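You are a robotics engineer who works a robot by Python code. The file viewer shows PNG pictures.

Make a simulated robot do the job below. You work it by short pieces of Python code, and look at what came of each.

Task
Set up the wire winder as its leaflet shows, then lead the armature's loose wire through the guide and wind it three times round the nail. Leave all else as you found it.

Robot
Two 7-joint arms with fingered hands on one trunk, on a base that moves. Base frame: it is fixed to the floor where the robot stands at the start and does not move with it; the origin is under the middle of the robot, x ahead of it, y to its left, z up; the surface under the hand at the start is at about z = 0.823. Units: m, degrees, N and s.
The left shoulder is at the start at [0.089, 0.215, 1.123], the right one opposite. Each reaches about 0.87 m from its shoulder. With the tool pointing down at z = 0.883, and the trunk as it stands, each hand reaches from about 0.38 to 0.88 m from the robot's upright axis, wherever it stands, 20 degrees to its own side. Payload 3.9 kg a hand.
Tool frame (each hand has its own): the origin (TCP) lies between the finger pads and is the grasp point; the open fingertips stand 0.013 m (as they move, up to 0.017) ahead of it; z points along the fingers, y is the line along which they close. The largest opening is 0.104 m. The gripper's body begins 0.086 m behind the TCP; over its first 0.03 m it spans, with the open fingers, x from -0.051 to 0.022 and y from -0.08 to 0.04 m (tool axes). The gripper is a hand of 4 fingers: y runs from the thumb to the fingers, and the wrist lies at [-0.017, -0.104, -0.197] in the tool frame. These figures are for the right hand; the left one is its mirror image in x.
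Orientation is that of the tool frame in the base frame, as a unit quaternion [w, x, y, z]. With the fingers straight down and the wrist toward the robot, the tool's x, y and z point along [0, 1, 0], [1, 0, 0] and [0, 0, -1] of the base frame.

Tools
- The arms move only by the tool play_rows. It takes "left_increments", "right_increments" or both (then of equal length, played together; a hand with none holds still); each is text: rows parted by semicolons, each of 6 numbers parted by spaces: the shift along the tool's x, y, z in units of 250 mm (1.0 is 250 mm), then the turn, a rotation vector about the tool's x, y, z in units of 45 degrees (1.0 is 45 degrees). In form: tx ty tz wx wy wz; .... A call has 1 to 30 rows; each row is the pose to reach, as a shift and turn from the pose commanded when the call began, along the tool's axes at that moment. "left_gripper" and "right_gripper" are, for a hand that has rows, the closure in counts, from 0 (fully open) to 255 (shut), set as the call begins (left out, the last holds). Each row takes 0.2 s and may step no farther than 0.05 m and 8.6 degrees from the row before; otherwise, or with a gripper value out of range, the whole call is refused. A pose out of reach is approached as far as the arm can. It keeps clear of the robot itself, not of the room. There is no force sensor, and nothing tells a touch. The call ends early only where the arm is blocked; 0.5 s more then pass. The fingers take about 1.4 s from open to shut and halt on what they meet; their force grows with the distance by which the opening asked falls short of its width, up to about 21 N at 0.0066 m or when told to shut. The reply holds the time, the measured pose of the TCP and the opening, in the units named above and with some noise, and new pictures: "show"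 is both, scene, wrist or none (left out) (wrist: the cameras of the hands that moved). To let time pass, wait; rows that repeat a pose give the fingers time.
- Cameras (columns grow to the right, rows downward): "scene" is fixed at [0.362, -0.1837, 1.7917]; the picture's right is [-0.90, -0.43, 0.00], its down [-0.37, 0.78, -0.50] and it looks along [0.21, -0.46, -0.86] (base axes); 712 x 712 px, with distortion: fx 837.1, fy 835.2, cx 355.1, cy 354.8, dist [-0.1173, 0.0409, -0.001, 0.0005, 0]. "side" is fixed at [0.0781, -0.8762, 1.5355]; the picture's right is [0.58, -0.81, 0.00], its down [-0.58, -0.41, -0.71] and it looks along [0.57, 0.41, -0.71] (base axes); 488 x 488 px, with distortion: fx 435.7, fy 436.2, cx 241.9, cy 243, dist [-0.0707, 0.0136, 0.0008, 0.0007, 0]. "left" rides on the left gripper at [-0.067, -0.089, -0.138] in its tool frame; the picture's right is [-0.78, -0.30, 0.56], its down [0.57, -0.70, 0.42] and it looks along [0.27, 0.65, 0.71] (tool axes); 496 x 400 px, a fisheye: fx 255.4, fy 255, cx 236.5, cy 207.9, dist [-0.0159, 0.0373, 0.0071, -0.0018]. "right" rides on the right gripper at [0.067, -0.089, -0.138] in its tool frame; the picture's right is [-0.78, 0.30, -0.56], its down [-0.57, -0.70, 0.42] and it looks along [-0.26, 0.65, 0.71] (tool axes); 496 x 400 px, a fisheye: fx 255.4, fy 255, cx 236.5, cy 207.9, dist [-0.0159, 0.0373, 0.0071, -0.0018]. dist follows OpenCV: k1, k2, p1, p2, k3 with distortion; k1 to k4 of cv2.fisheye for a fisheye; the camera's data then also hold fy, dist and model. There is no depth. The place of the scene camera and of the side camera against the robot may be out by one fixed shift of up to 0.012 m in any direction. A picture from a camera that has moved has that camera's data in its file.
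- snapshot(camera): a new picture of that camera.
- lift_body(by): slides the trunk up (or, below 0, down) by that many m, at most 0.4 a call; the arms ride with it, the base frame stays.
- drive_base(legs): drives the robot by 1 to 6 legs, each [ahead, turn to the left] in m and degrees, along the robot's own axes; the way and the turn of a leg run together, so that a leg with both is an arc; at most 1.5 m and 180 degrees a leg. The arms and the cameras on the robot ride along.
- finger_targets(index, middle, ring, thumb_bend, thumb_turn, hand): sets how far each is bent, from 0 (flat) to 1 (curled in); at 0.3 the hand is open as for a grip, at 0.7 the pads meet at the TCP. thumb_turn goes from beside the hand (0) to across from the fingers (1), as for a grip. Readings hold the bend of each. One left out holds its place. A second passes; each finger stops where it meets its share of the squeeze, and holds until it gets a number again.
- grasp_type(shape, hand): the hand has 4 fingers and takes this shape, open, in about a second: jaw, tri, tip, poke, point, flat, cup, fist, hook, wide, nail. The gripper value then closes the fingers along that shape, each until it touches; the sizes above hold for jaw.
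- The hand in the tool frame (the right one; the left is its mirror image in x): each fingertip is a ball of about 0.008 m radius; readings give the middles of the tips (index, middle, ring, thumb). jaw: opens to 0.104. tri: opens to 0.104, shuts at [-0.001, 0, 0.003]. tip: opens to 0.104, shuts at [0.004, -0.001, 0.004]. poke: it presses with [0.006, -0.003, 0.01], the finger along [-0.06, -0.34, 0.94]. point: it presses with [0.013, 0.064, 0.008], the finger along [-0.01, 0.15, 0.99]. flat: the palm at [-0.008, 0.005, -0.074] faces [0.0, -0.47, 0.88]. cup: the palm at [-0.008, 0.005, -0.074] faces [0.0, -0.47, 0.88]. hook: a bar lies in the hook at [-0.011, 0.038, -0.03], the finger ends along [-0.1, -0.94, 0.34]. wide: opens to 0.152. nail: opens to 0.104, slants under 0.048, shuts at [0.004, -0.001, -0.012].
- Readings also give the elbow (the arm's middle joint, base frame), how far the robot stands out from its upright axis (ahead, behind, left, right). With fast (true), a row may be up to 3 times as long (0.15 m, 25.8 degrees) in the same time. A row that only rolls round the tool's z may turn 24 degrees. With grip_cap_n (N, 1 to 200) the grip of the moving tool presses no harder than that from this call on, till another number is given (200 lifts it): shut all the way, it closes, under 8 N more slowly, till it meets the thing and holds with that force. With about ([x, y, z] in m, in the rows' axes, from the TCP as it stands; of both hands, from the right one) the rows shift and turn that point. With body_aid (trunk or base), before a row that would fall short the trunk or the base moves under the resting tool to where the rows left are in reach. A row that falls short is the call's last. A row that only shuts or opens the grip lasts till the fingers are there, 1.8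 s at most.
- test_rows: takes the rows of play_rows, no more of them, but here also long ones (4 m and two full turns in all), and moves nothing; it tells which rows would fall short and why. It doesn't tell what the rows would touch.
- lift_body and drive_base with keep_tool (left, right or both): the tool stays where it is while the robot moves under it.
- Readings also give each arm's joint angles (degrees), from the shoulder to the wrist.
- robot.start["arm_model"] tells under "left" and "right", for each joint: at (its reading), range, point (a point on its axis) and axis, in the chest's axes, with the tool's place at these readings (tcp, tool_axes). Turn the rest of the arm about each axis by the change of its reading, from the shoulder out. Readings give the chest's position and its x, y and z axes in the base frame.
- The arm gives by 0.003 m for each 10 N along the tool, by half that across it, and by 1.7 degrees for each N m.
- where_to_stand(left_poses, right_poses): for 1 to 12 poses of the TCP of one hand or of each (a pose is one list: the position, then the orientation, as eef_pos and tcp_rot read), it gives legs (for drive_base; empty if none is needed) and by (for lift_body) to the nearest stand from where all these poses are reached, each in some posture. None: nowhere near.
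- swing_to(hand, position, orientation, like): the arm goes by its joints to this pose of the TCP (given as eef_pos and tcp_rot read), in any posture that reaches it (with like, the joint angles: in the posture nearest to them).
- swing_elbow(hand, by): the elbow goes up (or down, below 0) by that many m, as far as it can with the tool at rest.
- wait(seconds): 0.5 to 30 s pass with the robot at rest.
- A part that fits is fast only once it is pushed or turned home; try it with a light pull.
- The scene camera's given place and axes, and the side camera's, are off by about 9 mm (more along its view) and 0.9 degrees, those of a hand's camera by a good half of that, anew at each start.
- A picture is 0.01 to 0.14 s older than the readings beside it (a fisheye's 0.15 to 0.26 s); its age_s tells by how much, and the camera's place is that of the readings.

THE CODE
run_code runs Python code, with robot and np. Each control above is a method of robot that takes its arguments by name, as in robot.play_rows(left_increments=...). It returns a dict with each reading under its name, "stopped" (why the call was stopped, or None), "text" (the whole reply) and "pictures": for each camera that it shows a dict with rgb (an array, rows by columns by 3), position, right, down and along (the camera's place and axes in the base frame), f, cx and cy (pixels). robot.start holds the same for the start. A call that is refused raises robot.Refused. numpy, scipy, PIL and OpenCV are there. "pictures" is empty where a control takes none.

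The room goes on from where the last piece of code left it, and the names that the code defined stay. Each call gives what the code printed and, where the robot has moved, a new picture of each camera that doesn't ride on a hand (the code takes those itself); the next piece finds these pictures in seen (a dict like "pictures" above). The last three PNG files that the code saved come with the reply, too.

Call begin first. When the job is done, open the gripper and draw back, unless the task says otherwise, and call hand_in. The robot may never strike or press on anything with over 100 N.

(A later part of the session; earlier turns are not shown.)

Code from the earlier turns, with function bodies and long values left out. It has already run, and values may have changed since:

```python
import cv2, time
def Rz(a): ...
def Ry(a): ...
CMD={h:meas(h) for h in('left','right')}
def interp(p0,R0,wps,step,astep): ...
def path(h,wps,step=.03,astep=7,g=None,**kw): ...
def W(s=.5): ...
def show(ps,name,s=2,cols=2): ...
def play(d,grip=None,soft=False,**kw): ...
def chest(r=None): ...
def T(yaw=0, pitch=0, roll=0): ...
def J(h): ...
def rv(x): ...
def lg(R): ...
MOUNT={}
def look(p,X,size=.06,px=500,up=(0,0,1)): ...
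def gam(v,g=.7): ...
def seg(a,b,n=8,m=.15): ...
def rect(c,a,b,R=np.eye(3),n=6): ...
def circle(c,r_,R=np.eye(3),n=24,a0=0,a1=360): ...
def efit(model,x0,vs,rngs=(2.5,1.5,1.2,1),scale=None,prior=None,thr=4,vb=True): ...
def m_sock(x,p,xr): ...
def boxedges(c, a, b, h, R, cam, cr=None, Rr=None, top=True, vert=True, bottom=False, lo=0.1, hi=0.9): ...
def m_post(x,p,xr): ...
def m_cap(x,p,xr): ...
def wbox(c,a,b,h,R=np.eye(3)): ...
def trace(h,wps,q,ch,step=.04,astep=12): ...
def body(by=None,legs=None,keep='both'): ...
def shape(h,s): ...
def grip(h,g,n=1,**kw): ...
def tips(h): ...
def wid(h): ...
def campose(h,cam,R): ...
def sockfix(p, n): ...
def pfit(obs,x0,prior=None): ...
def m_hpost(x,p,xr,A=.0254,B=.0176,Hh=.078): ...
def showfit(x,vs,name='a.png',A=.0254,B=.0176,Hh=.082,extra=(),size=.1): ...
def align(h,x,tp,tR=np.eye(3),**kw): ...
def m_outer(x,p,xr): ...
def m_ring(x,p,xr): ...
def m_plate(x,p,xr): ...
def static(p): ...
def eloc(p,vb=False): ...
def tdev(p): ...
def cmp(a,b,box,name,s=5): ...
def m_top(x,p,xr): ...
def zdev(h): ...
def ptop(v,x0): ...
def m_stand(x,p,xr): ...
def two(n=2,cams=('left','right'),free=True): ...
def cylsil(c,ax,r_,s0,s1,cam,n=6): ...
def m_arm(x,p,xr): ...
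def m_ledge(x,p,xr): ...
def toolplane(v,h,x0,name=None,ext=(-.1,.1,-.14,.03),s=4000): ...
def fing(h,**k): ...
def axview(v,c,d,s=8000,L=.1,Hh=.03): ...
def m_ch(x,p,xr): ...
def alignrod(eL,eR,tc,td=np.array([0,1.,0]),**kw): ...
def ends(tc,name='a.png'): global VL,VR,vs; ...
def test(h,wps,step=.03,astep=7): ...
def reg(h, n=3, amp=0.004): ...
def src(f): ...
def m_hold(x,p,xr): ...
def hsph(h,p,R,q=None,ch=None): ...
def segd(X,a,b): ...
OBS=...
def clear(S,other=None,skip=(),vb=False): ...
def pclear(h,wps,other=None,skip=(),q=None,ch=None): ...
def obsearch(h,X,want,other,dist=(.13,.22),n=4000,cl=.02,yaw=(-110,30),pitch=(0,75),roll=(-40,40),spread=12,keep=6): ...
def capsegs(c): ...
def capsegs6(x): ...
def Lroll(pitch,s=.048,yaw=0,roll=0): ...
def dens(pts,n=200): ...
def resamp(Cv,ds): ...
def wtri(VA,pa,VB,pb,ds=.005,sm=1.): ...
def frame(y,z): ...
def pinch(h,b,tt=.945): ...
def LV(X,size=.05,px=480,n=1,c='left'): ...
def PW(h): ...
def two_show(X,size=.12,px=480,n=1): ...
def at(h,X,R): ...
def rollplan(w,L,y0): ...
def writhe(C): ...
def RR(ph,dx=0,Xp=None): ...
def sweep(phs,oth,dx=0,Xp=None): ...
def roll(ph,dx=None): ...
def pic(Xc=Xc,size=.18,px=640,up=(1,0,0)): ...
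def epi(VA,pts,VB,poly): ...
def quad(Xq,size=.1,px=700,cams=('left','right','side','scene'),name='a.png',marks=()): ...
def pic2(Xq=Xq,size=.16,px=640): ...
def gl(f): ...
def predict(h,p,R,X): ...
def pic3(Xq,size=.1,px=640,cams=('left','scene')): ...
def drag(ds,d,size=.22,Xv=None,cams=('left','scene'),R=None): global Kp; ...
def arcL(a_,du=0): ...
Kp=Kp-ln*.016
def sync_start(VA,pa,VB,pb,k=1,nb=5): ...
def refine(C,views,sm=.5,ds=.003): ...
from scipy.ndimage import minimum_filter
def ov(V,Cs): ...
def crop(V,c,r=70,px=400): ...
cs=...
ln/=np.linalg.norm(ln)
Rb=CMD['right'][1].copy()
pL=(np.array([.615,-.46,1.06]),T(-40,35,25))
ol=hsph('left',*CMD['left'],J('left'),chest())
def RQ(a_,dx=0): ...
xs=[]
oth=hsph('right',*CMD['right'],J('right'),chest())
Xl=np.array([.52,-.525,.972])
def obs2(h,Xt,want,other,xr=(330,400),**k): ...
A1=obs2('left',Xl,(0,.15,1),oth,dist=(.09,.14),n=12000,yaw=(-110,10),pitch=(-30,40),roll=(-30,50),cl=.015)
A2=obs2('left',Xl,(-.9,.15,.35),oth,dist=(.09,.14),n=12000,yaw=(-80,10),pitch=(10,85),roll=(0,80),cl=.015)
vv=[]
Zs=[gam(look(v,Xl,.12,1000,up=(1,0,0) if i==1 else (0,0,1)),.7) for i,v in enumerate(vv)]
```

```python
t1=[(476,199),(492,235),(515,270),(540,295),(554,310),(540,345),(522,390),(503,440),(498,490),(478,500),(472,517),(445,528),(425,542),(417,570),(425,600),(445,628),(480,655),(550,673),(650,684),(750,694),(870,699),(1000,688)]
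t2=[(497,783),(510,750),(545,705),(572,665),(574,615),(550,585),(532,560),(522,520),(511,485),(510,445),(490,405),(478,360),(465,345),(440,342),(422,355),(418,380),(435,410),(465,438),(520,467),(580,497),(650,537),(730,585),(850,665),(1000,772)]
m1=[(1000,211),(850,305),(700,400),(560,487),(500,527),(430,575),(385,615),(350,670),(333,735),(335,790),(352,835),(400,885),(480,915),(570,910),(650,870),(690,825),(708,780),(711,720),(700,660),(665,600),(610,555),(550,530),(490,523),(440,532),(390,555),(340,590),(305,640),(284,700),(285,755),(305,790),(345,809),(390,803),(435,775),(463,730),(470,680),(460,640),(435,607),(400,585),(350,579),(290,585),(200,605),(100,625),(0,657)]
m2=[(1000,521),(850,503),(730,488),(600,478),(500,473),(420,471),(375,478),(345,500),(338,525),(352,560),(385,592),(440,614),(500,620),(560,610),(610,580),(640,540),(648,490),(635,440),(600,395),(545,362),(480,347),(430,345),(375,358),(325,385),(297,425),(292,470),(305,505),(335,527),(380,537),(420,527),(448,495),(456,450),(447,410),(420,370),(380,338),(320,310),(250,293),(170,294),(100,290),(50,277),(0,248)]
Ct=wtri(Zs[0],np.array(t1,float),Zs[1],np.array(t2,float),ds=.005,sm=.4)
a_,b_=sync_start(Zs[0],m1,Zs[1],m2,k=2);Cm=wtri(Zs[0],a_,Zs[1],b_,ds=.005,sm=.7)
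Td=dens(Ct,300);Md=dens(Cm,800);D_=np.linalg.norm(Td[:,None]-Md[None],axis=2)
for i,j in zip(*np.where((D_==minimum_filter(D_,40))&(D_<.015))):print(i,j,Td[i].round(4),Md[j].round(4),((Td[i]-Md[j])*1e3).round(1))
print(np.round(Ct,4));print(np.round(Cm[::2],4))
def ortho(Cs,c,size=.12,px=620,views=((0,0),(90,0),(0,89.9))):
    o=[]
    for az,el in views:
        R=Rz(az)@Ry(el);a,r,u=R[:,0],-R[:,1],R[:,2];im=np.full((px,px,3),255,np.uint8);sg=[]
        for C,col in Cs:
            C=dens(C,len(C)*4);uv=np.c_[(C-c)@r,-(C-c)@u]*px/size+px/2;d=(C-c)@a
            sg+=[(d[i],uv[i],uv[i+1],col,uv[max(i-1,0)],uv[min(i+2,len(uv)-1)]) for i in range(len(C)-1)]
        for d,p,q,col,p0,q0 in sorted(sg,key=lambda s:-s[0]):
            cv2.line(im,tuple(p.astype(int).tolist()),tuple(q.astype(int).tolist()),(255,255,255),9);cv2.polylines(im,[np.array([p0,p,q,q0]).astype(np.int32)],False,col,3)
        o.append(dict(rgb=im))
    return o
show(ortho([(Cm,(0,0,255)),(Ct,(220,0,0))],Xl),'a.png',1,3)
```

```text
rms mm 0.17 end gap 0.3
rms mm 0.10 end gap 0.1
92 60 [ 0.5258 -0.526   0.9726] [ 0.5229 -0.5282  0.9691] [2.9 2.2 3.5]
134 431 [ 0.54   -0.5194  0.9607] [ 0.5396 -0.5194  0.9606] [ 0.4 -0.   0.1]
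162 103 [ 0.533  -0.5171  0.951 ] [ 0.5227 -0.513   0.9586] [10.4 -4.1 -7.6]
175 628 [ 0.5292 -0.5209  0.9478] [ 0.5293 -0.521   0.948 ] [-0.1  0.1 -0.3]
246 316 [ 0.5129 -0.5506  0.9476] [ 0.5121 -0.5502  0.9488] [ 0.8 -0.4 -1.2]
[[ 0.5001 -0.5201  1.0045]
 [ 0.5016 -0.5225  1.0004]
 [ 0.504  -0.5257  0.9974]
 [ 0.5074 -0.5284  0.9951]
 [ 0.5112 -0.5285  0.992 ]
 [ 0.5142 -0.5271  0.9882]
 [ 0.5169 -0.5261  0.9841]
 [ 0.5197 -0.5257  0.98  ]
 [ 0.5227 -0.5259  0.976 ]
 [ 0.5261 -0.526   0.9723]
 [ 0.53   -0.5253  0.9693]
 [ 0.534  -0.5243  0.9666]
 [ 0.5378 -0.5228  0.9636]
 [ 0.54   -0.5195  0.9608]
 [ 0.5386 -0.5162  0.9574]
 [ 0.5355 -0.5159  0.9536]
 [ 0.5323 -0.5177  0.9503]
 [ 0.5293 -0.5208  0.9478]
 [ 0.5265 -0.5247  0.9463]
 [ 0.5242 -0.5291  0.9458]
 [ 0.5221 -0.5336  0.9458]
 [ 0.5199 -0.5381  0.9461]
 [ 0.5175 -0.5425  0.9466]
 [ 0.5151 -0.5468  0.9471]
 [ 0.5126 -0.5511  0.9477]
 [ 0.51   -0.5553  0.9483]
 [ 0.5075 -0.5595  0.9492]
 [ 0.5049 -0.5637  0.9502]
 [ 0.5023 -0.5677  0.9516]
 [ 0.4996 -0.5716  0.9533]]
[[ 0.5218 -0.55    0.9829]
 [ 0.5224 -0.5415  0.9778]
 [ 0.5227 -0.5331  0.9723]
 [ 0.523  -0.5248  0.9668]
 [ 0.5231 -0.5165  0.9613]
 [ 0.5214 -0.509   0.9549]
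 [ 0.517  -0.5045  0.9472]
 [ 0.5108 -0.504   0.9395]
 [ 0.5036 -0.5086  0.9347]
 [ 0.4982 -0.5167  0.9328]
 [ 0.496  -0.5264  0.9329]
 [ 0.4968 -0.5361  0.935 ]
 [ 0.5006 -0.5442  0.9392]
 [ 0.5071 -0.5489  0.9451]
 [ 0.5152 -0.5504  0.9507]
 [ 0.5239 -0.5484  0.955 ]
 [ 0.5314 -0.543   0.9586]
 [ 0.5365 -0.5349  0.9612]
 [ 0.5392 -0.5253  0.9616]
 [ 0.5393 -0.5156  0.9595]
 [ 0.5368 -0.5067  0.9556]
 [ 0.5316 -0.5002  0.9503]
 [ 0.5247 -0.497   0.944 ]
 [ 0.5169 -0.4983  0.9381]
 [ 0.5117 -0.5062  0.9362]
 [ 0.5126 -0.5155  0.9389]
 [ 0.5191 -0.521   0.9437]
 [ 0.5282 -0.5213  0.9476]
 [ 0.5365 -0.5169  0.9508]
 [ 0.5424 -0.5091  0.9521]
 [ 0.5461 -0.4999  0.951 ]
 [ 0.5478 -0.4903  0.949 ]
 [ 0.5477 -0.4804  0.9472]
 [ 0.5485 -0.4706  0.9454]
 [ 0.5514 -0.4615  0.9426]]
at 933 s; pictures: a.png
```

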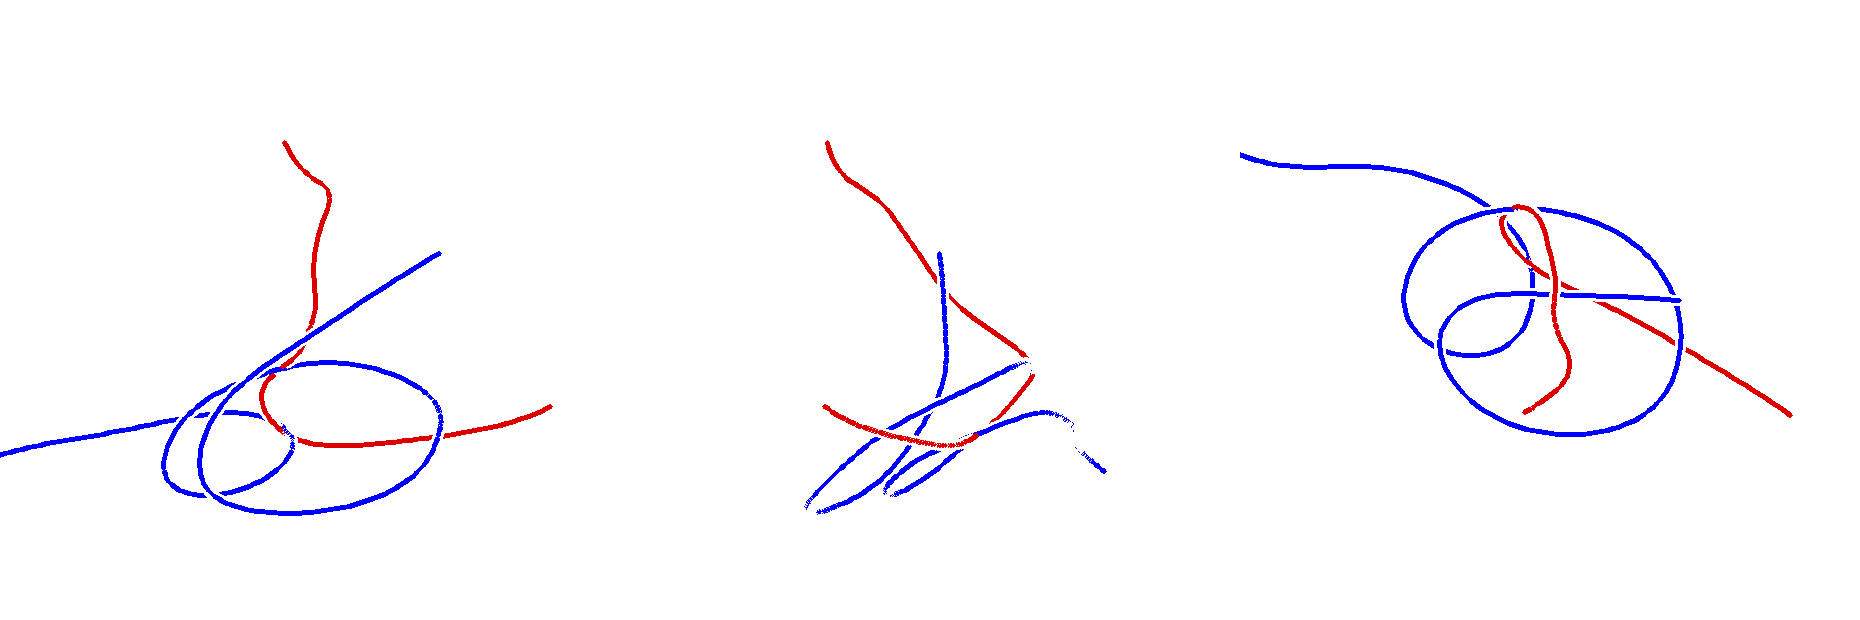

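```python
G1=np.array([.5142,-.5271,.9882]);K3=G1+[0,-.0052,0];RL=T(0,34,-45);zL=RL[:,2]
pinch('left',.645)
wp=[(np.array([.64,-.50,1.05]),T(-55,5,25)),(np.array([.57,-.47,1.07]),T(-25,20,-15)),at('left',K3-zL*.08,RL),at('left',K3-zL*.035,RL)]
OBS['tail']=([.52,-.56,.98],[.49,-.62,1.02],.02);OBS['armw']=([.535,-.524,.966],[.5,-.52,1.004],.004)
c_=pclear('left',wp[:3],oth);print(c_,pclear('left',wp+[at('left',K3,RL)],oth,skip=('coil','tail','armw')))
if c_[0]>.005:
    path('left',wp);Q=quad(K3,marks=[K3,PW('left')])
```

```text
pinch 0.645 [-0.0082  0.0153  0.0041] [-0.0077 -0.0187  0.003 ] [0.64, 0.93, 0.95, 0.63, 0.96]
(np.float64(0.022), 'coil', 'margin', 22, 'err', np.float64(0.0), array([  7.,  25., -48., 121., -23., -32.,  81.])) (np.float64(0.027), 'postR', 'margin', 22, 'err', np.float64(0.0), array([  9.,  12., -48., 103., -32., -25.,  83.]))
at 938 s; pictures: scene, side, a.png
```

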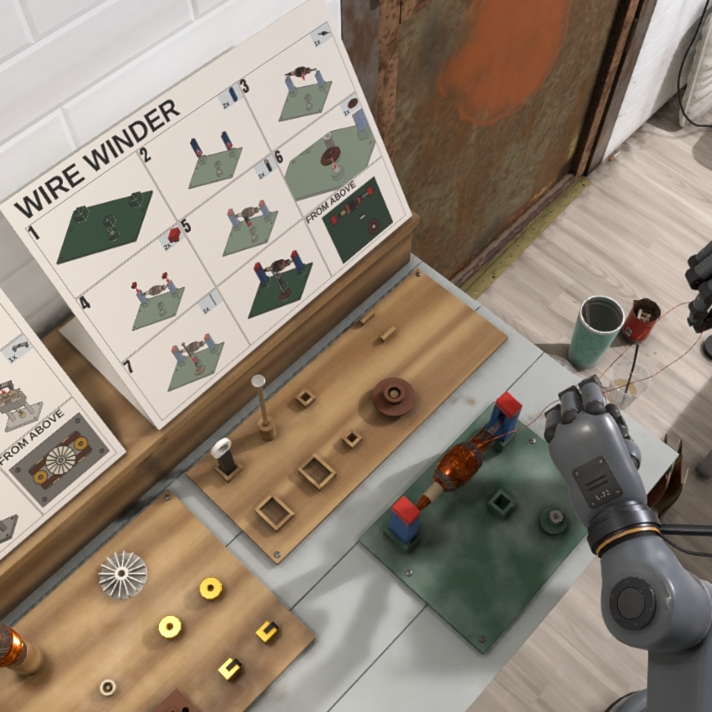

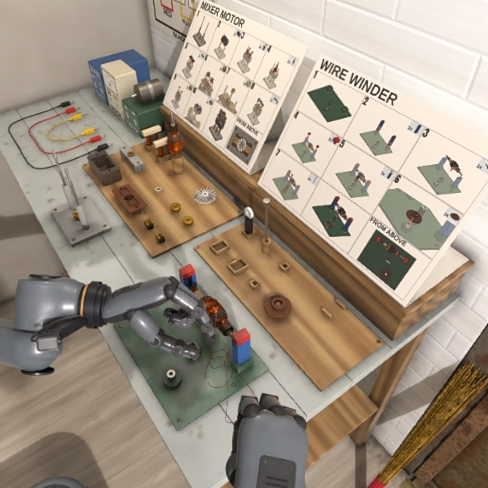

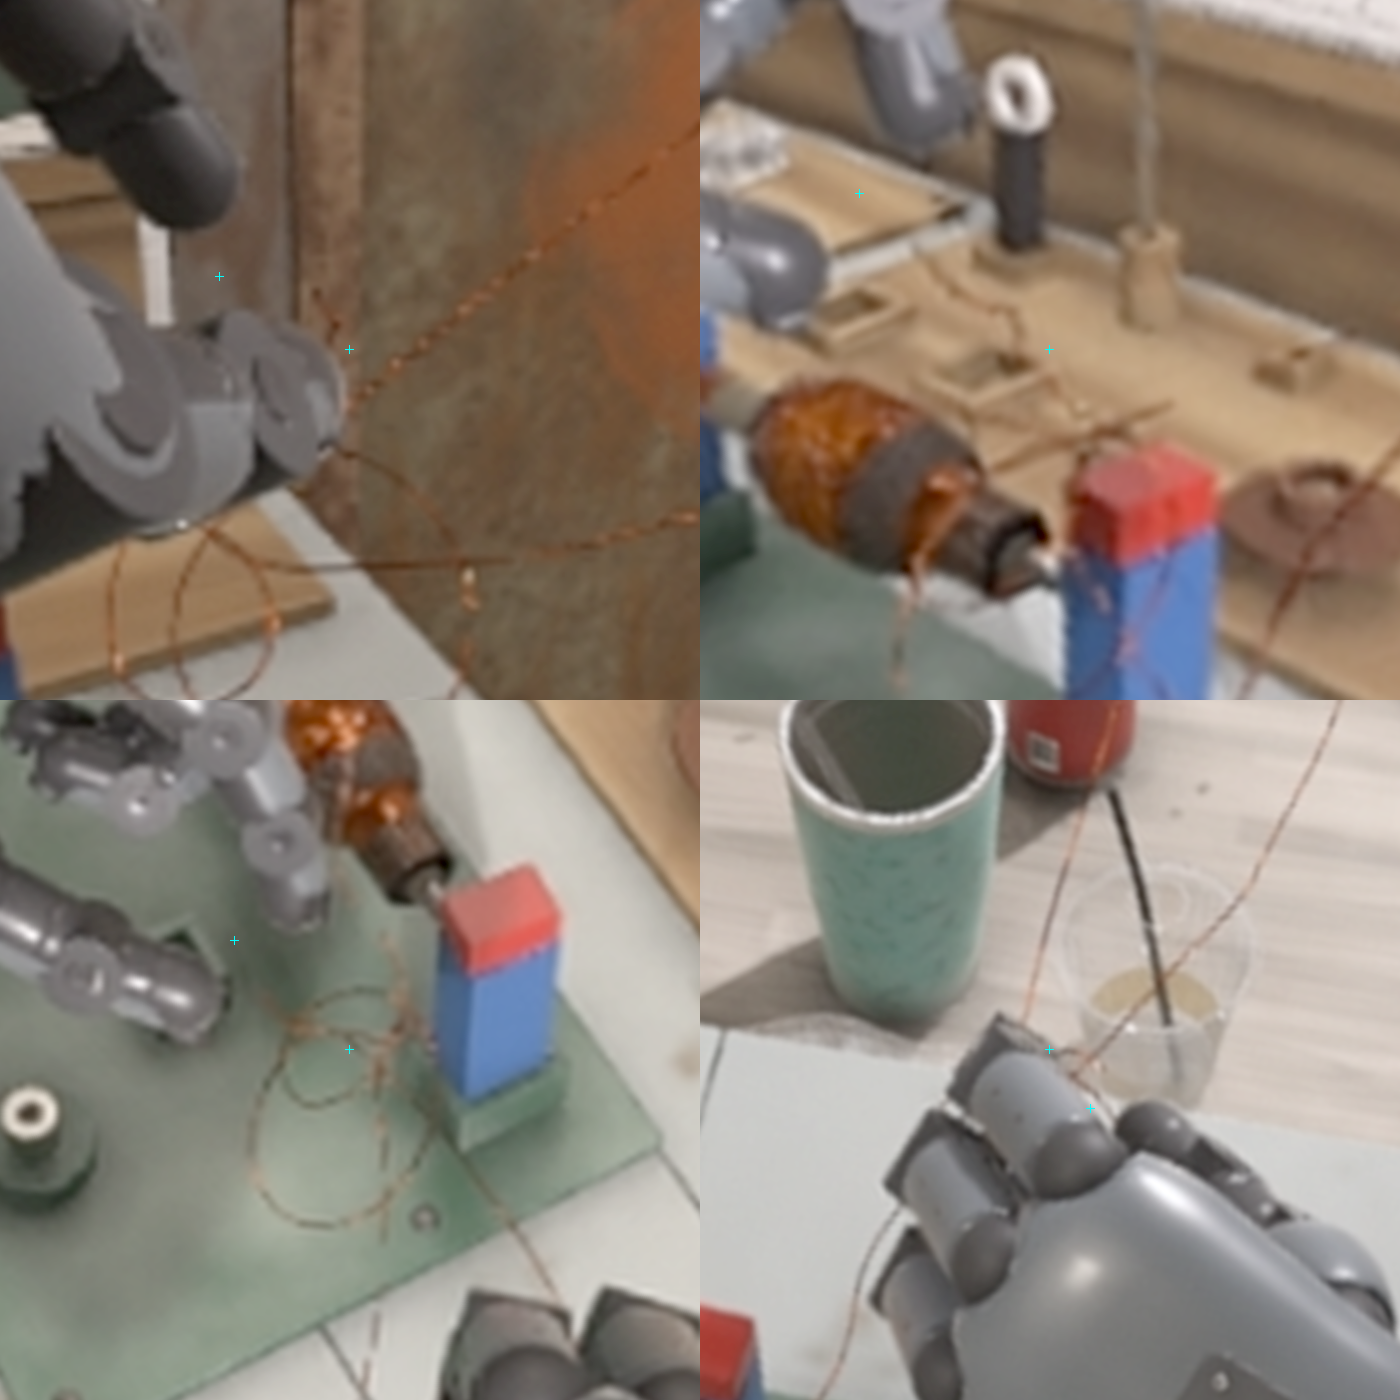

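```python
path('left',[at('left',K3,RL)],step=.007)
x1=pic3(K3,.08,cams=('left','right'))
pinch('left',.69);pinch('left',.714);x2=pic3(K3,.08,cams=('left','right'));pinch('left',.745);x3=pic3(K3,.08,cams=('left','right'))
show([x1[0],x2[0],x3[0],x1[1],x2[1],x3[1]],'a.png',1,3)
```

```text
pinch 0.69 [-0.0083  0.0094  0.004 ] [-0.0071 -0.0126  0.0025] [0.69, 0.93, 0.95, 0.68, 0.97]
pinch 0.714 [-0.0074  0.0061  0.0029] [-0.0074 -0.0088  0.0031] [0.71, 0.93, 0.95, 0.7, 0.97]
pinch 0.745 [-0.0068  0.0051  0.0011] [-0.0083 -0.0064  0.0021] [0.72, 0.93, 0.95, 0.72, 0.97]
at 942 s; pictures: scene, side, a.png
```

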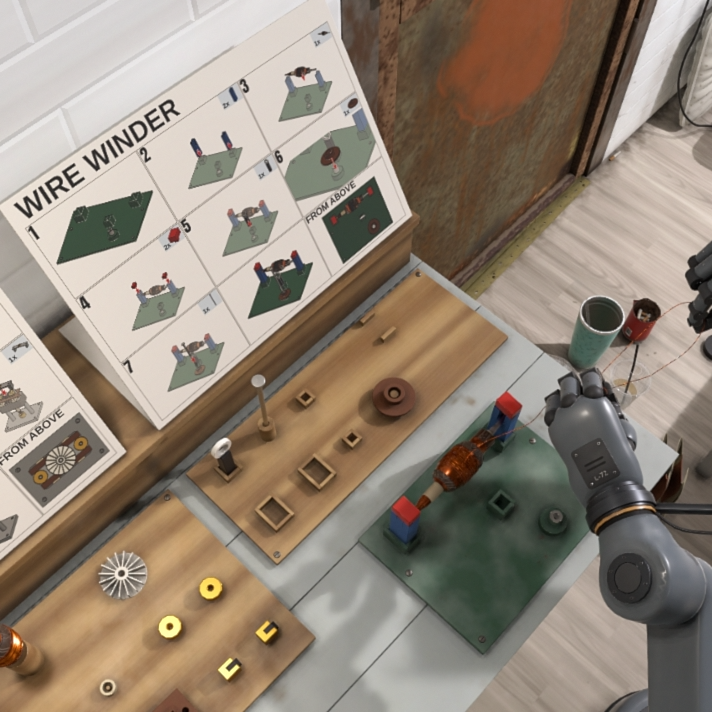

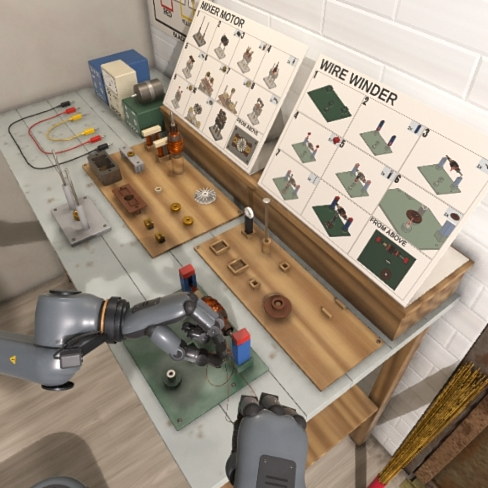

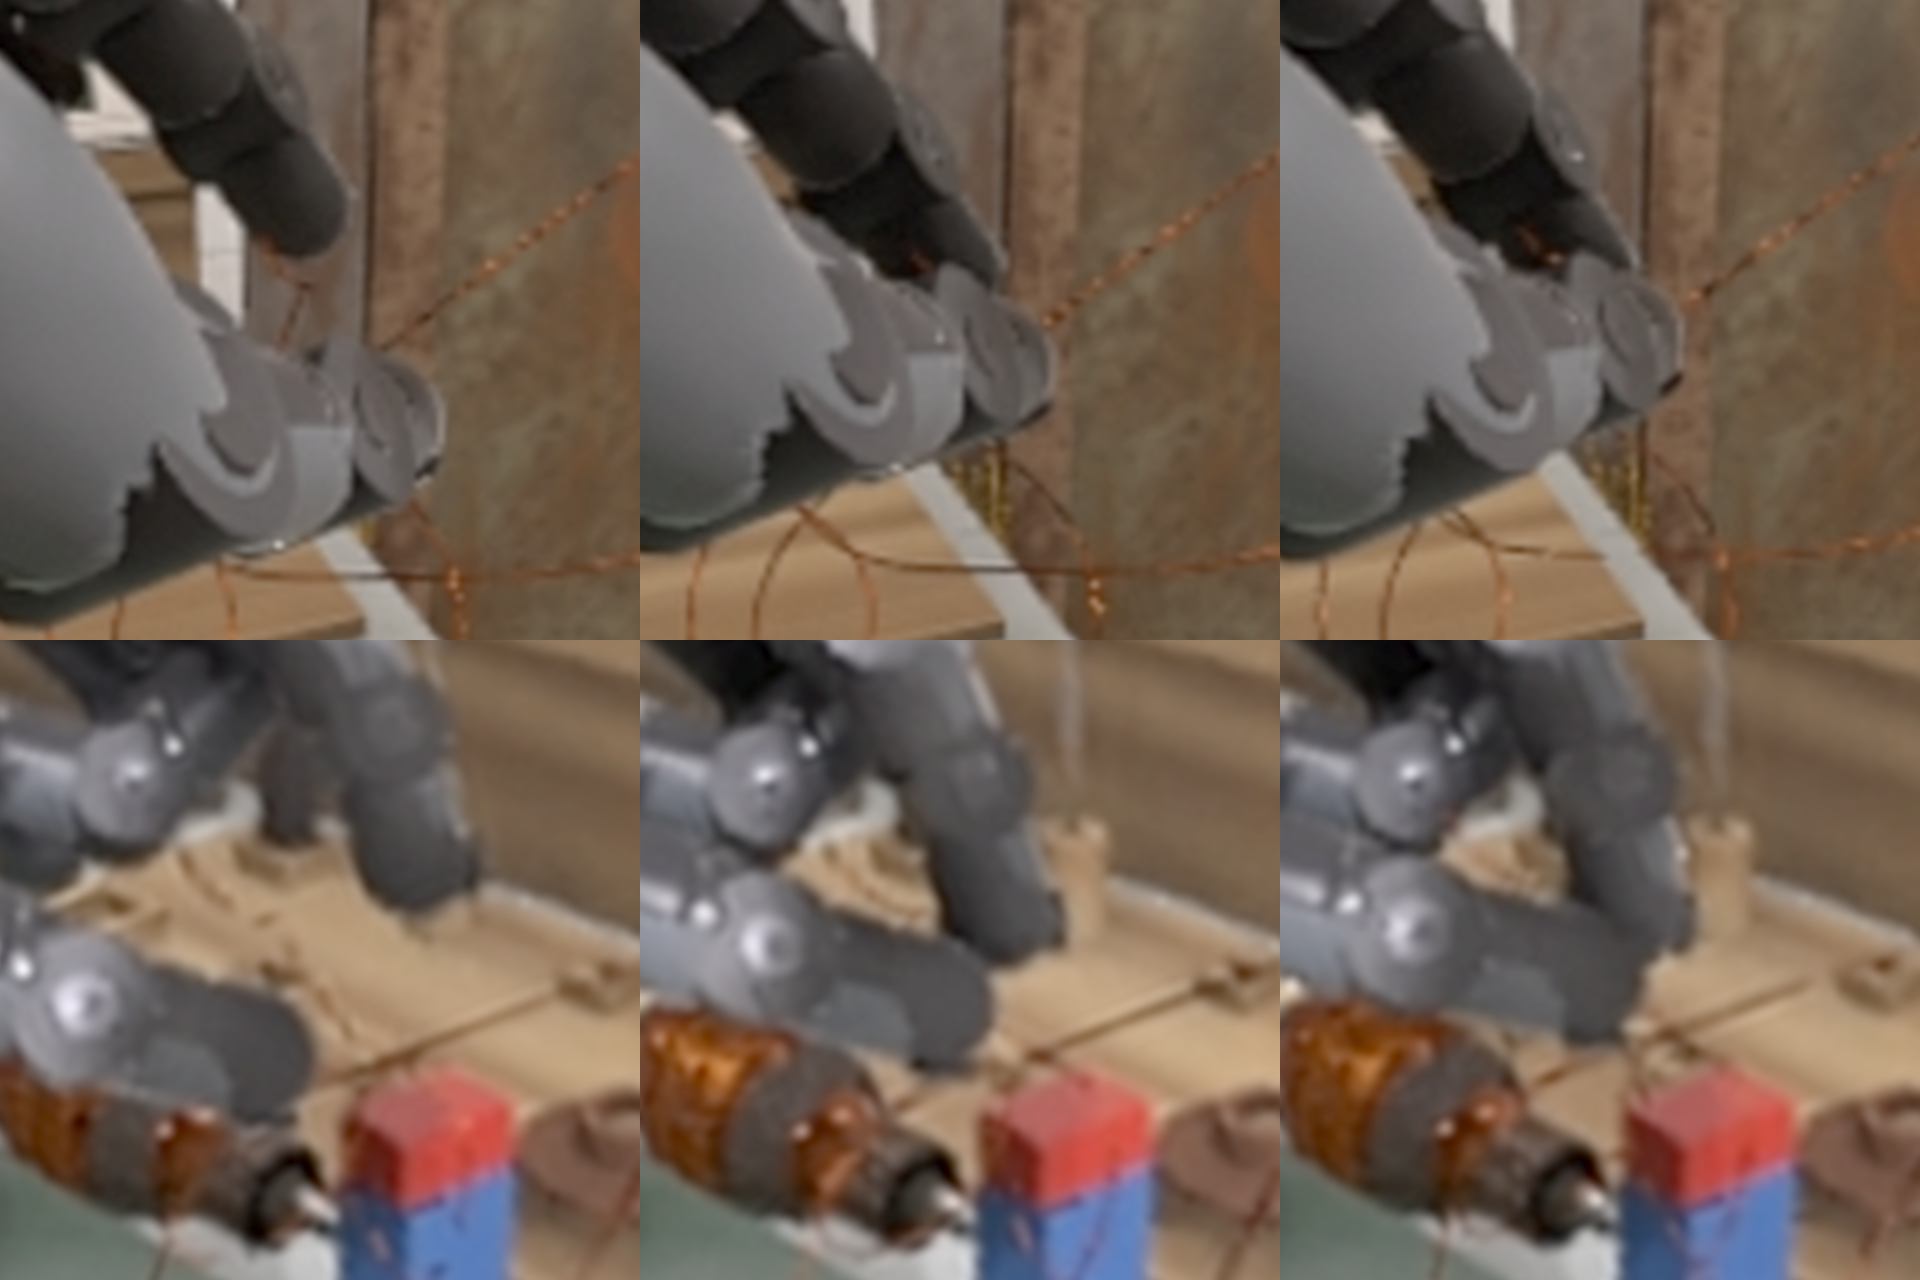

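```python
def both(pl=None,Rl=None,pr=None,Rr=None,step=.005,astep=5):
    tl=at('left',PW('left') if pl is None else pl,CMD['left'][1] if Rl is None else Rl);tr=at('right',PW('right') if pr is None else pr,CMD['right'][1] if Rr is None else Rr)
    n=max(len(interp(*CMD['left'],[tl],step,astep)),len(interp(*CMD['right'],[tr],step,astep)),1);d={}
    for h,(p1,R1) in(('left',tl),('right',tr)):
        p0,R0_=CMD[h];w_=lg(R1@R0_.T);d[h]=[(p0+(p1-p0)*t,rv(w_*t)@R0_) for t in np.linspace(0,1,n+1)[1:]]
    play(d)
xs=[]
for dl,dr in(([.008,.016,-.008],[0,0,-.015]),([.008,.018,-.006],[0,0,-.015]),([.006,.018,-.002],[0,0,-.01])):
    both(pl=PW('left')+dl,pr=PW('right')+dr);xs.append(pic3(np.array([.525,-.53,.96]),.17,cams=('left','side')))
show([x[0] for x in xs]+[x[1] for x in xs],'a.png',1,3);print(PW('left'),PW('right'))
```

```text
[ 0.5362 -0.4803  0.9722] [ 0.4795 -0.638   0.9937]
at 946 s; pictures: scene, side, a.png
```

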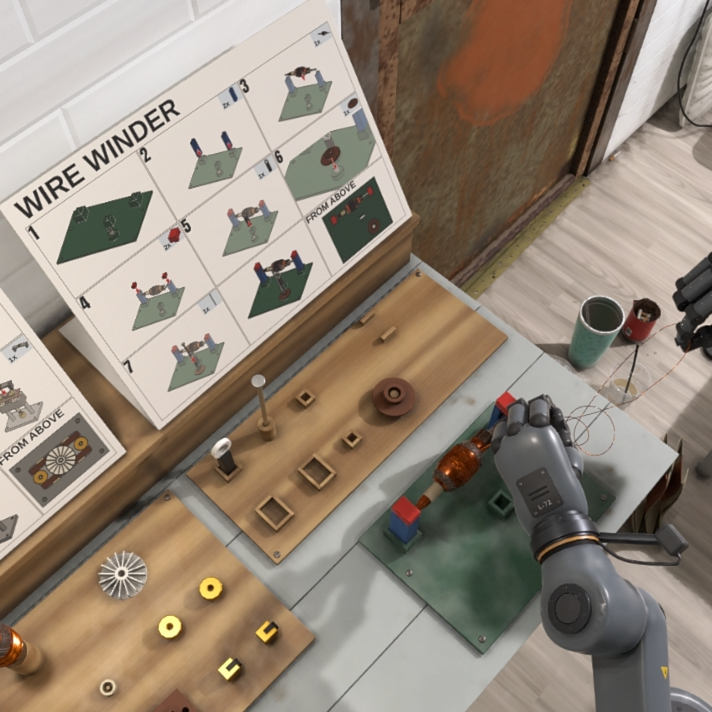

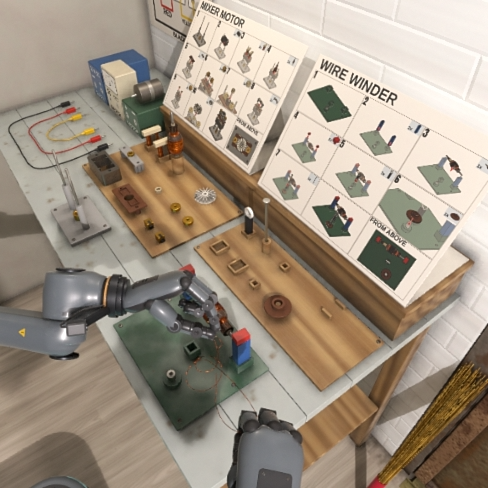

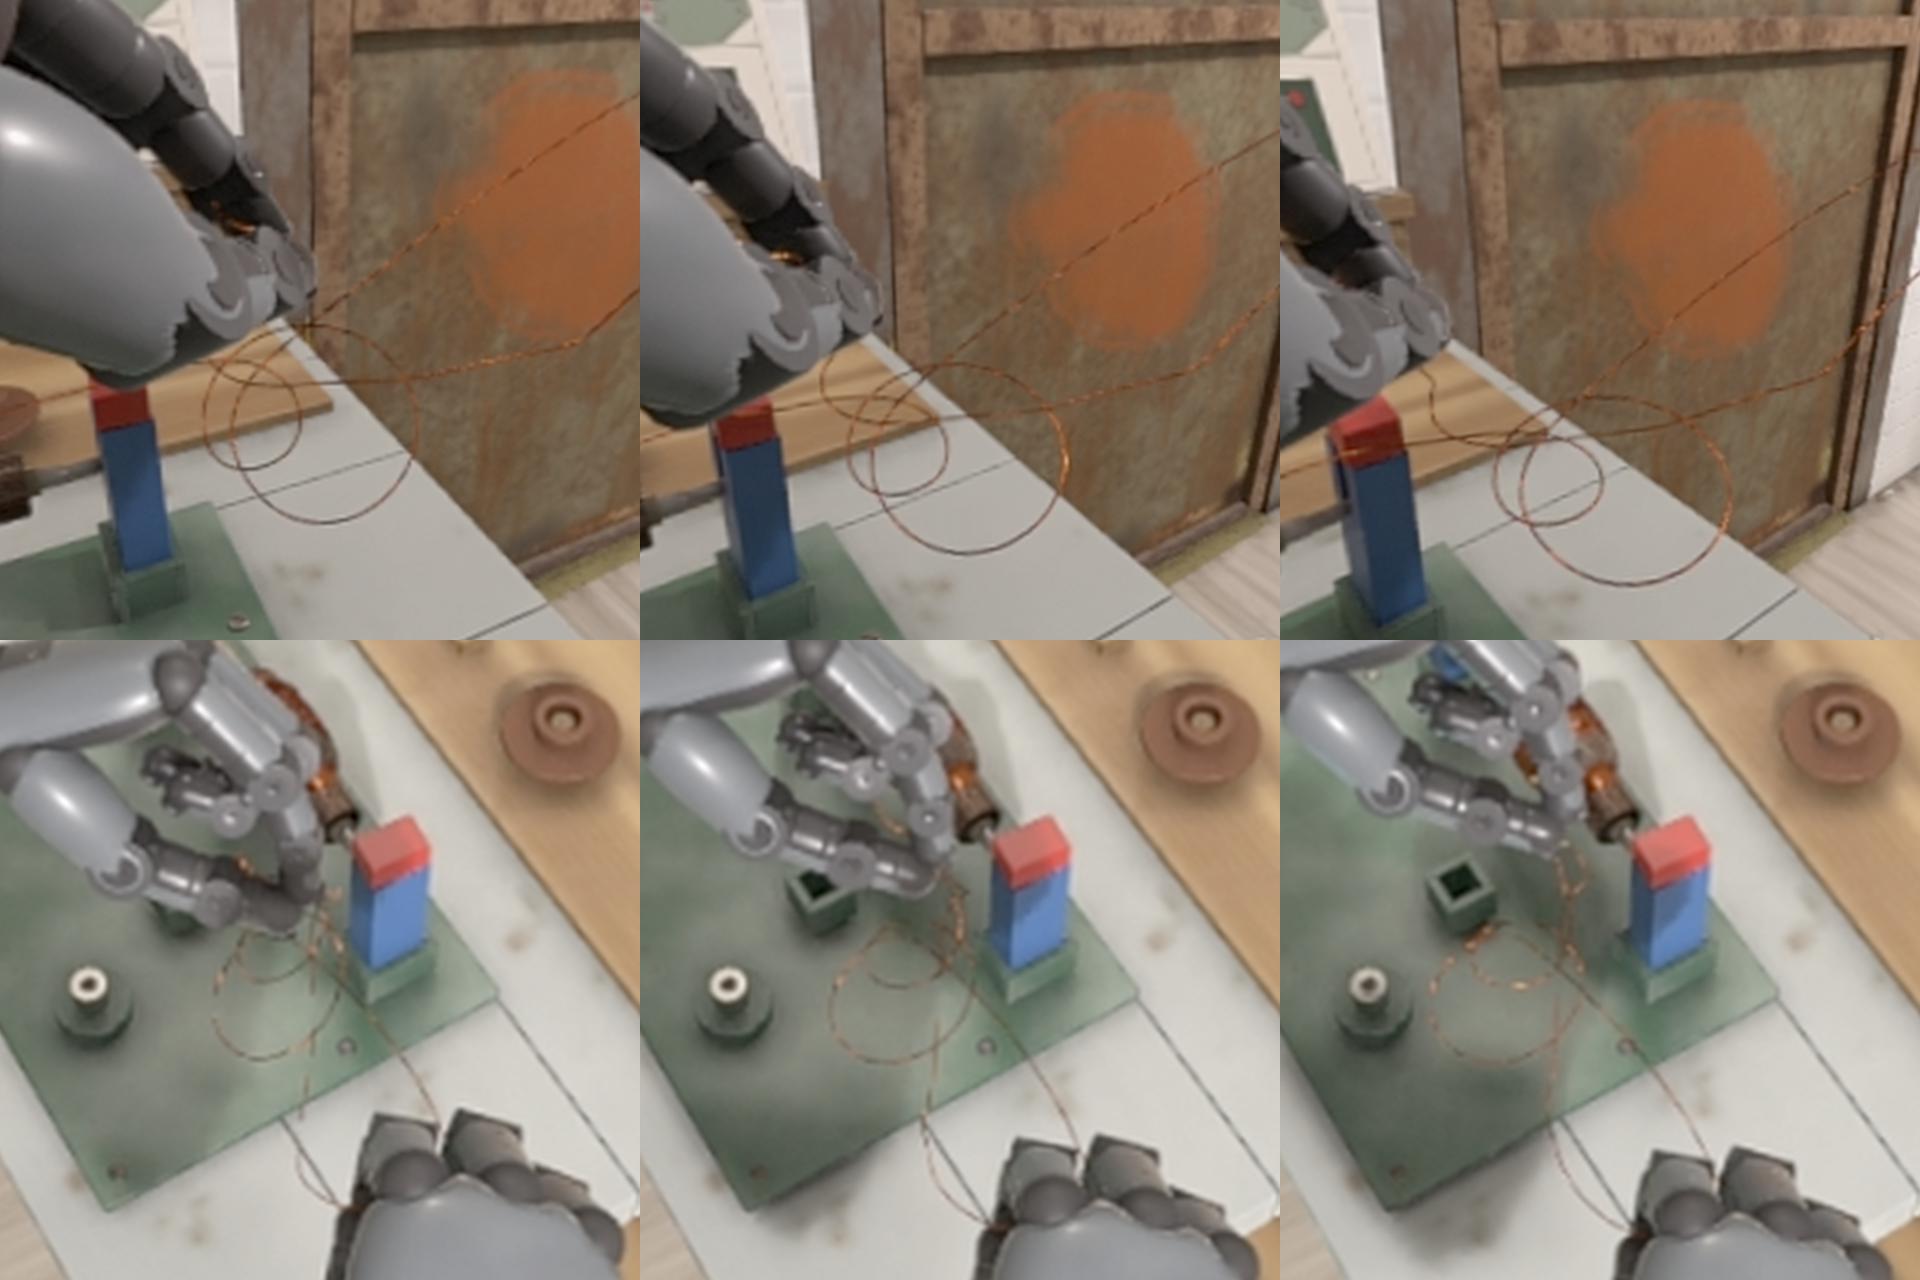

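```python
xs=[]
for dl in([.003,.014,0],[.003,.012,0],[.003,.010,0]):
    both(pl=PW('left')+dl,step=.004);xs.append(pic3(np.array([.52,-.53,.965]),.22,cams=('left','side')))
show([x[0] for x in xs]+[x[1] for x in xs],'a.png',1,3);print(PW('left'),PW('right'))
```

```text
[ 0.5452 -0.4443  0.9722] [ 0.4795 -0.638   0.9937]
at 950 s; pictures: scene, side, a.png
```

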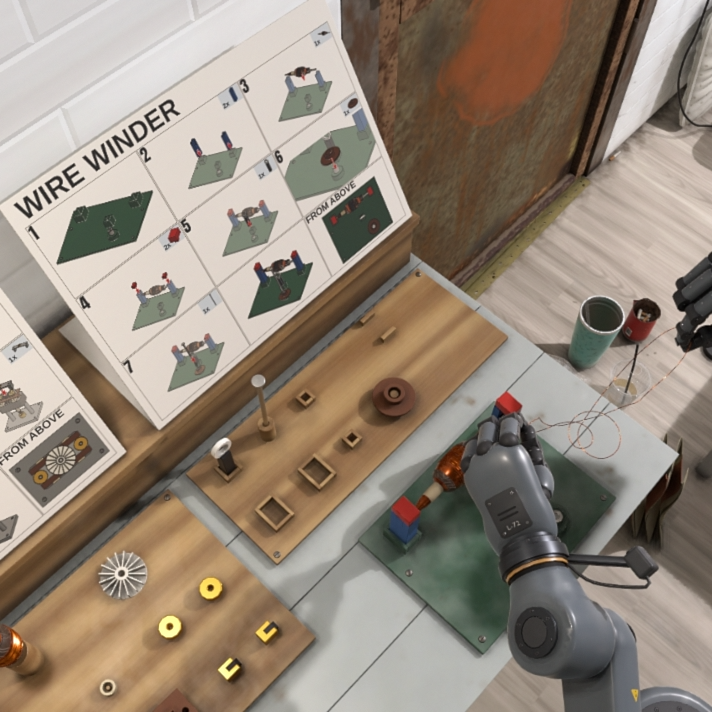

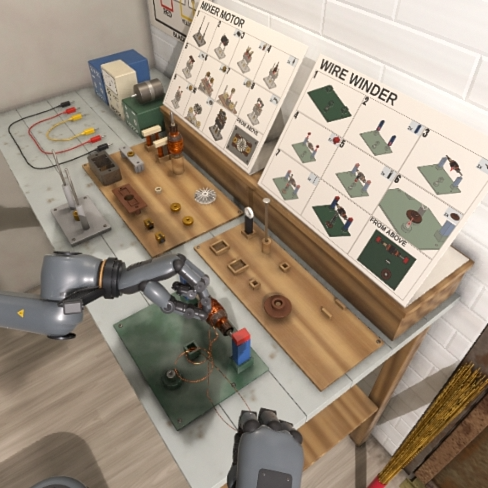

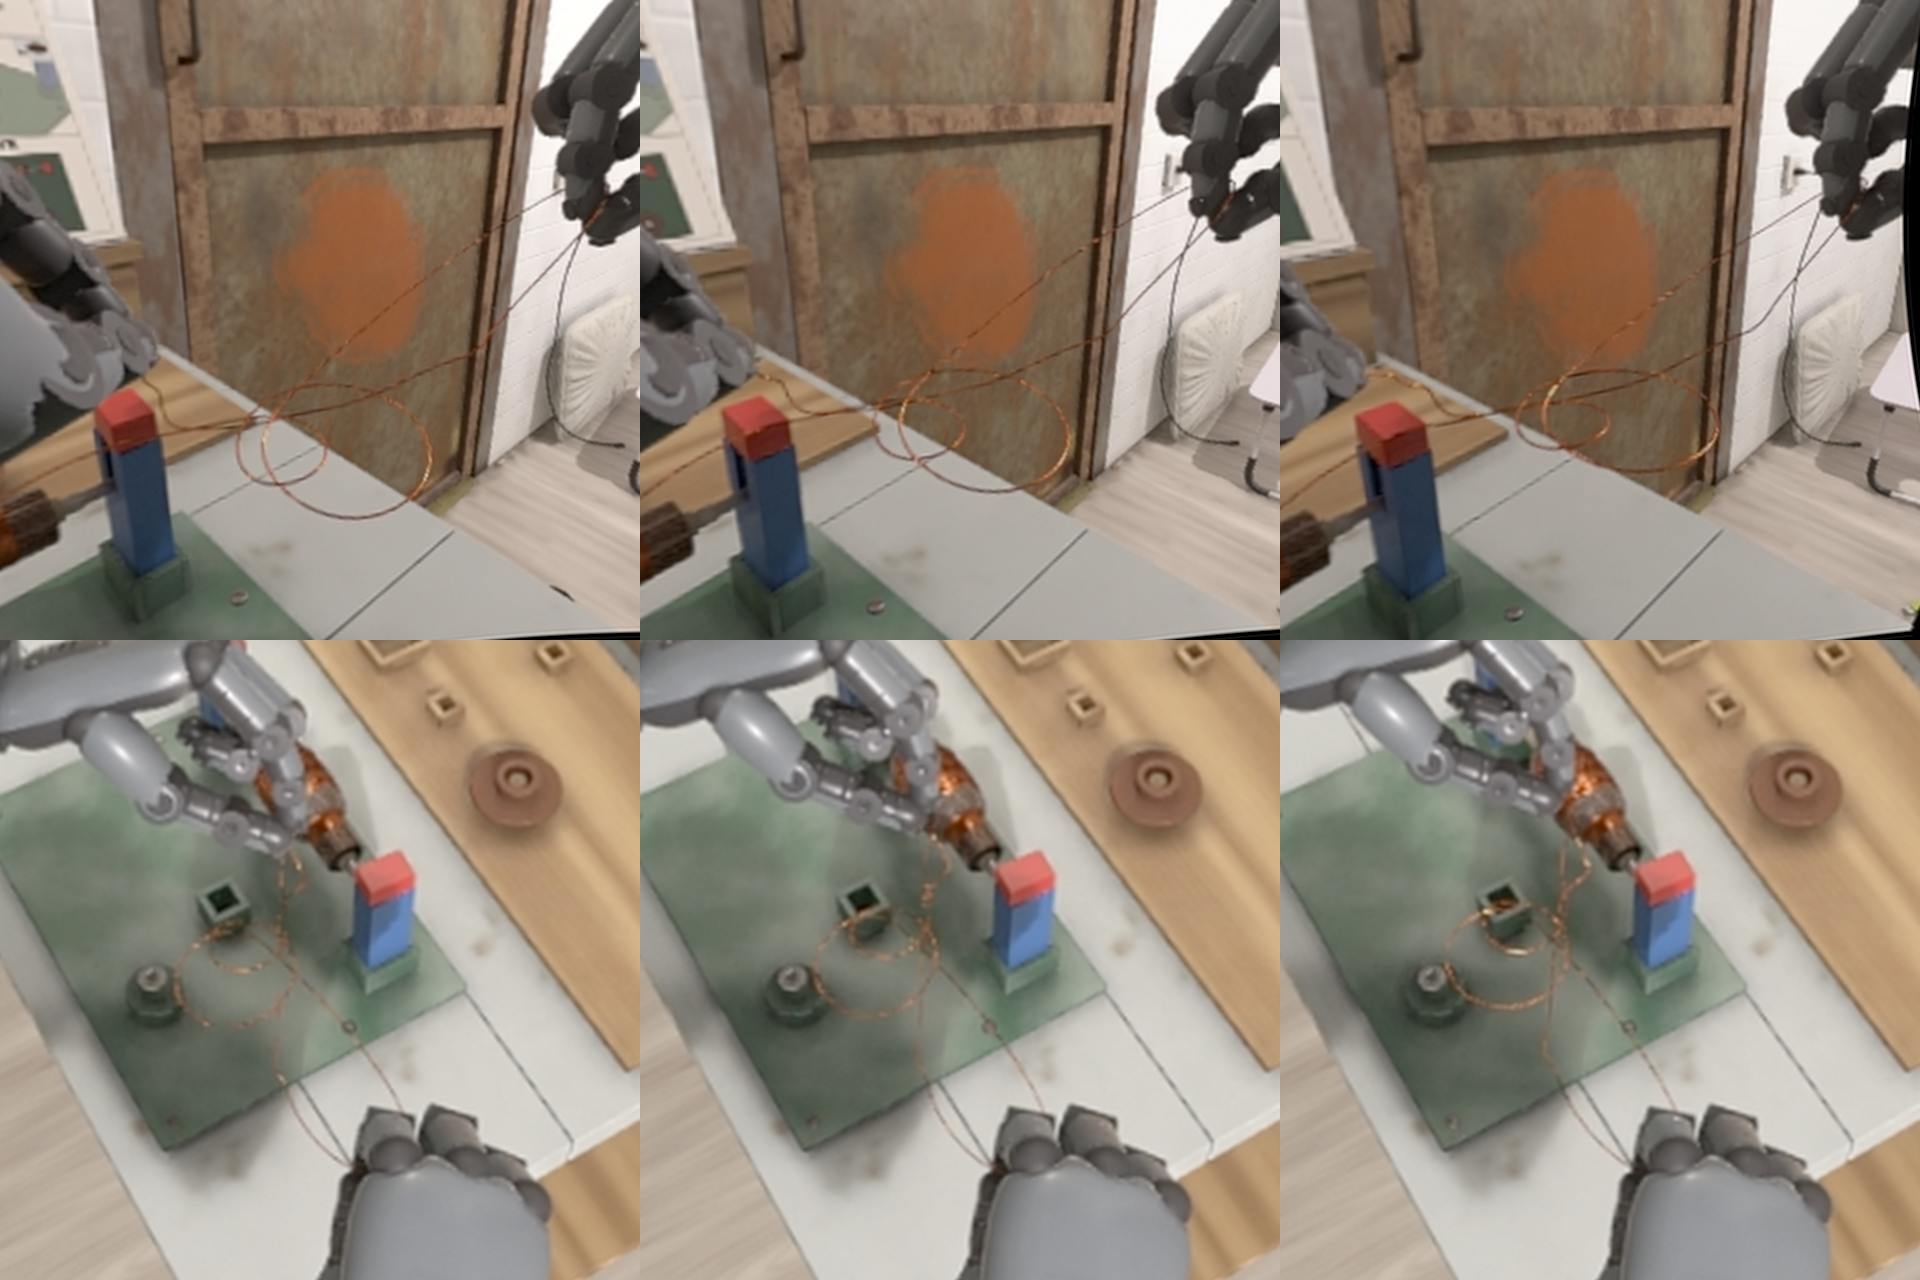

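```python
xs=[]
for dl in([.002,.006,0],[.002,.006,0],[.002,.006,0]):
    both(pl=PW('left')+dl,step=.003);xs.append(pic3(np.array([.52,-.525,.97]),.22,cams=('left','side')))
show([x[0] for x in xs]+[x[1] for x in xs],'a.png',1,3);print(PW('left'),PW('right'))
```

```text
[ 0.5512 -0.4263  0.9722] [ 0.4795 -0.638   0.9937]
at 953 s; pictures: scene, side, a.png
```

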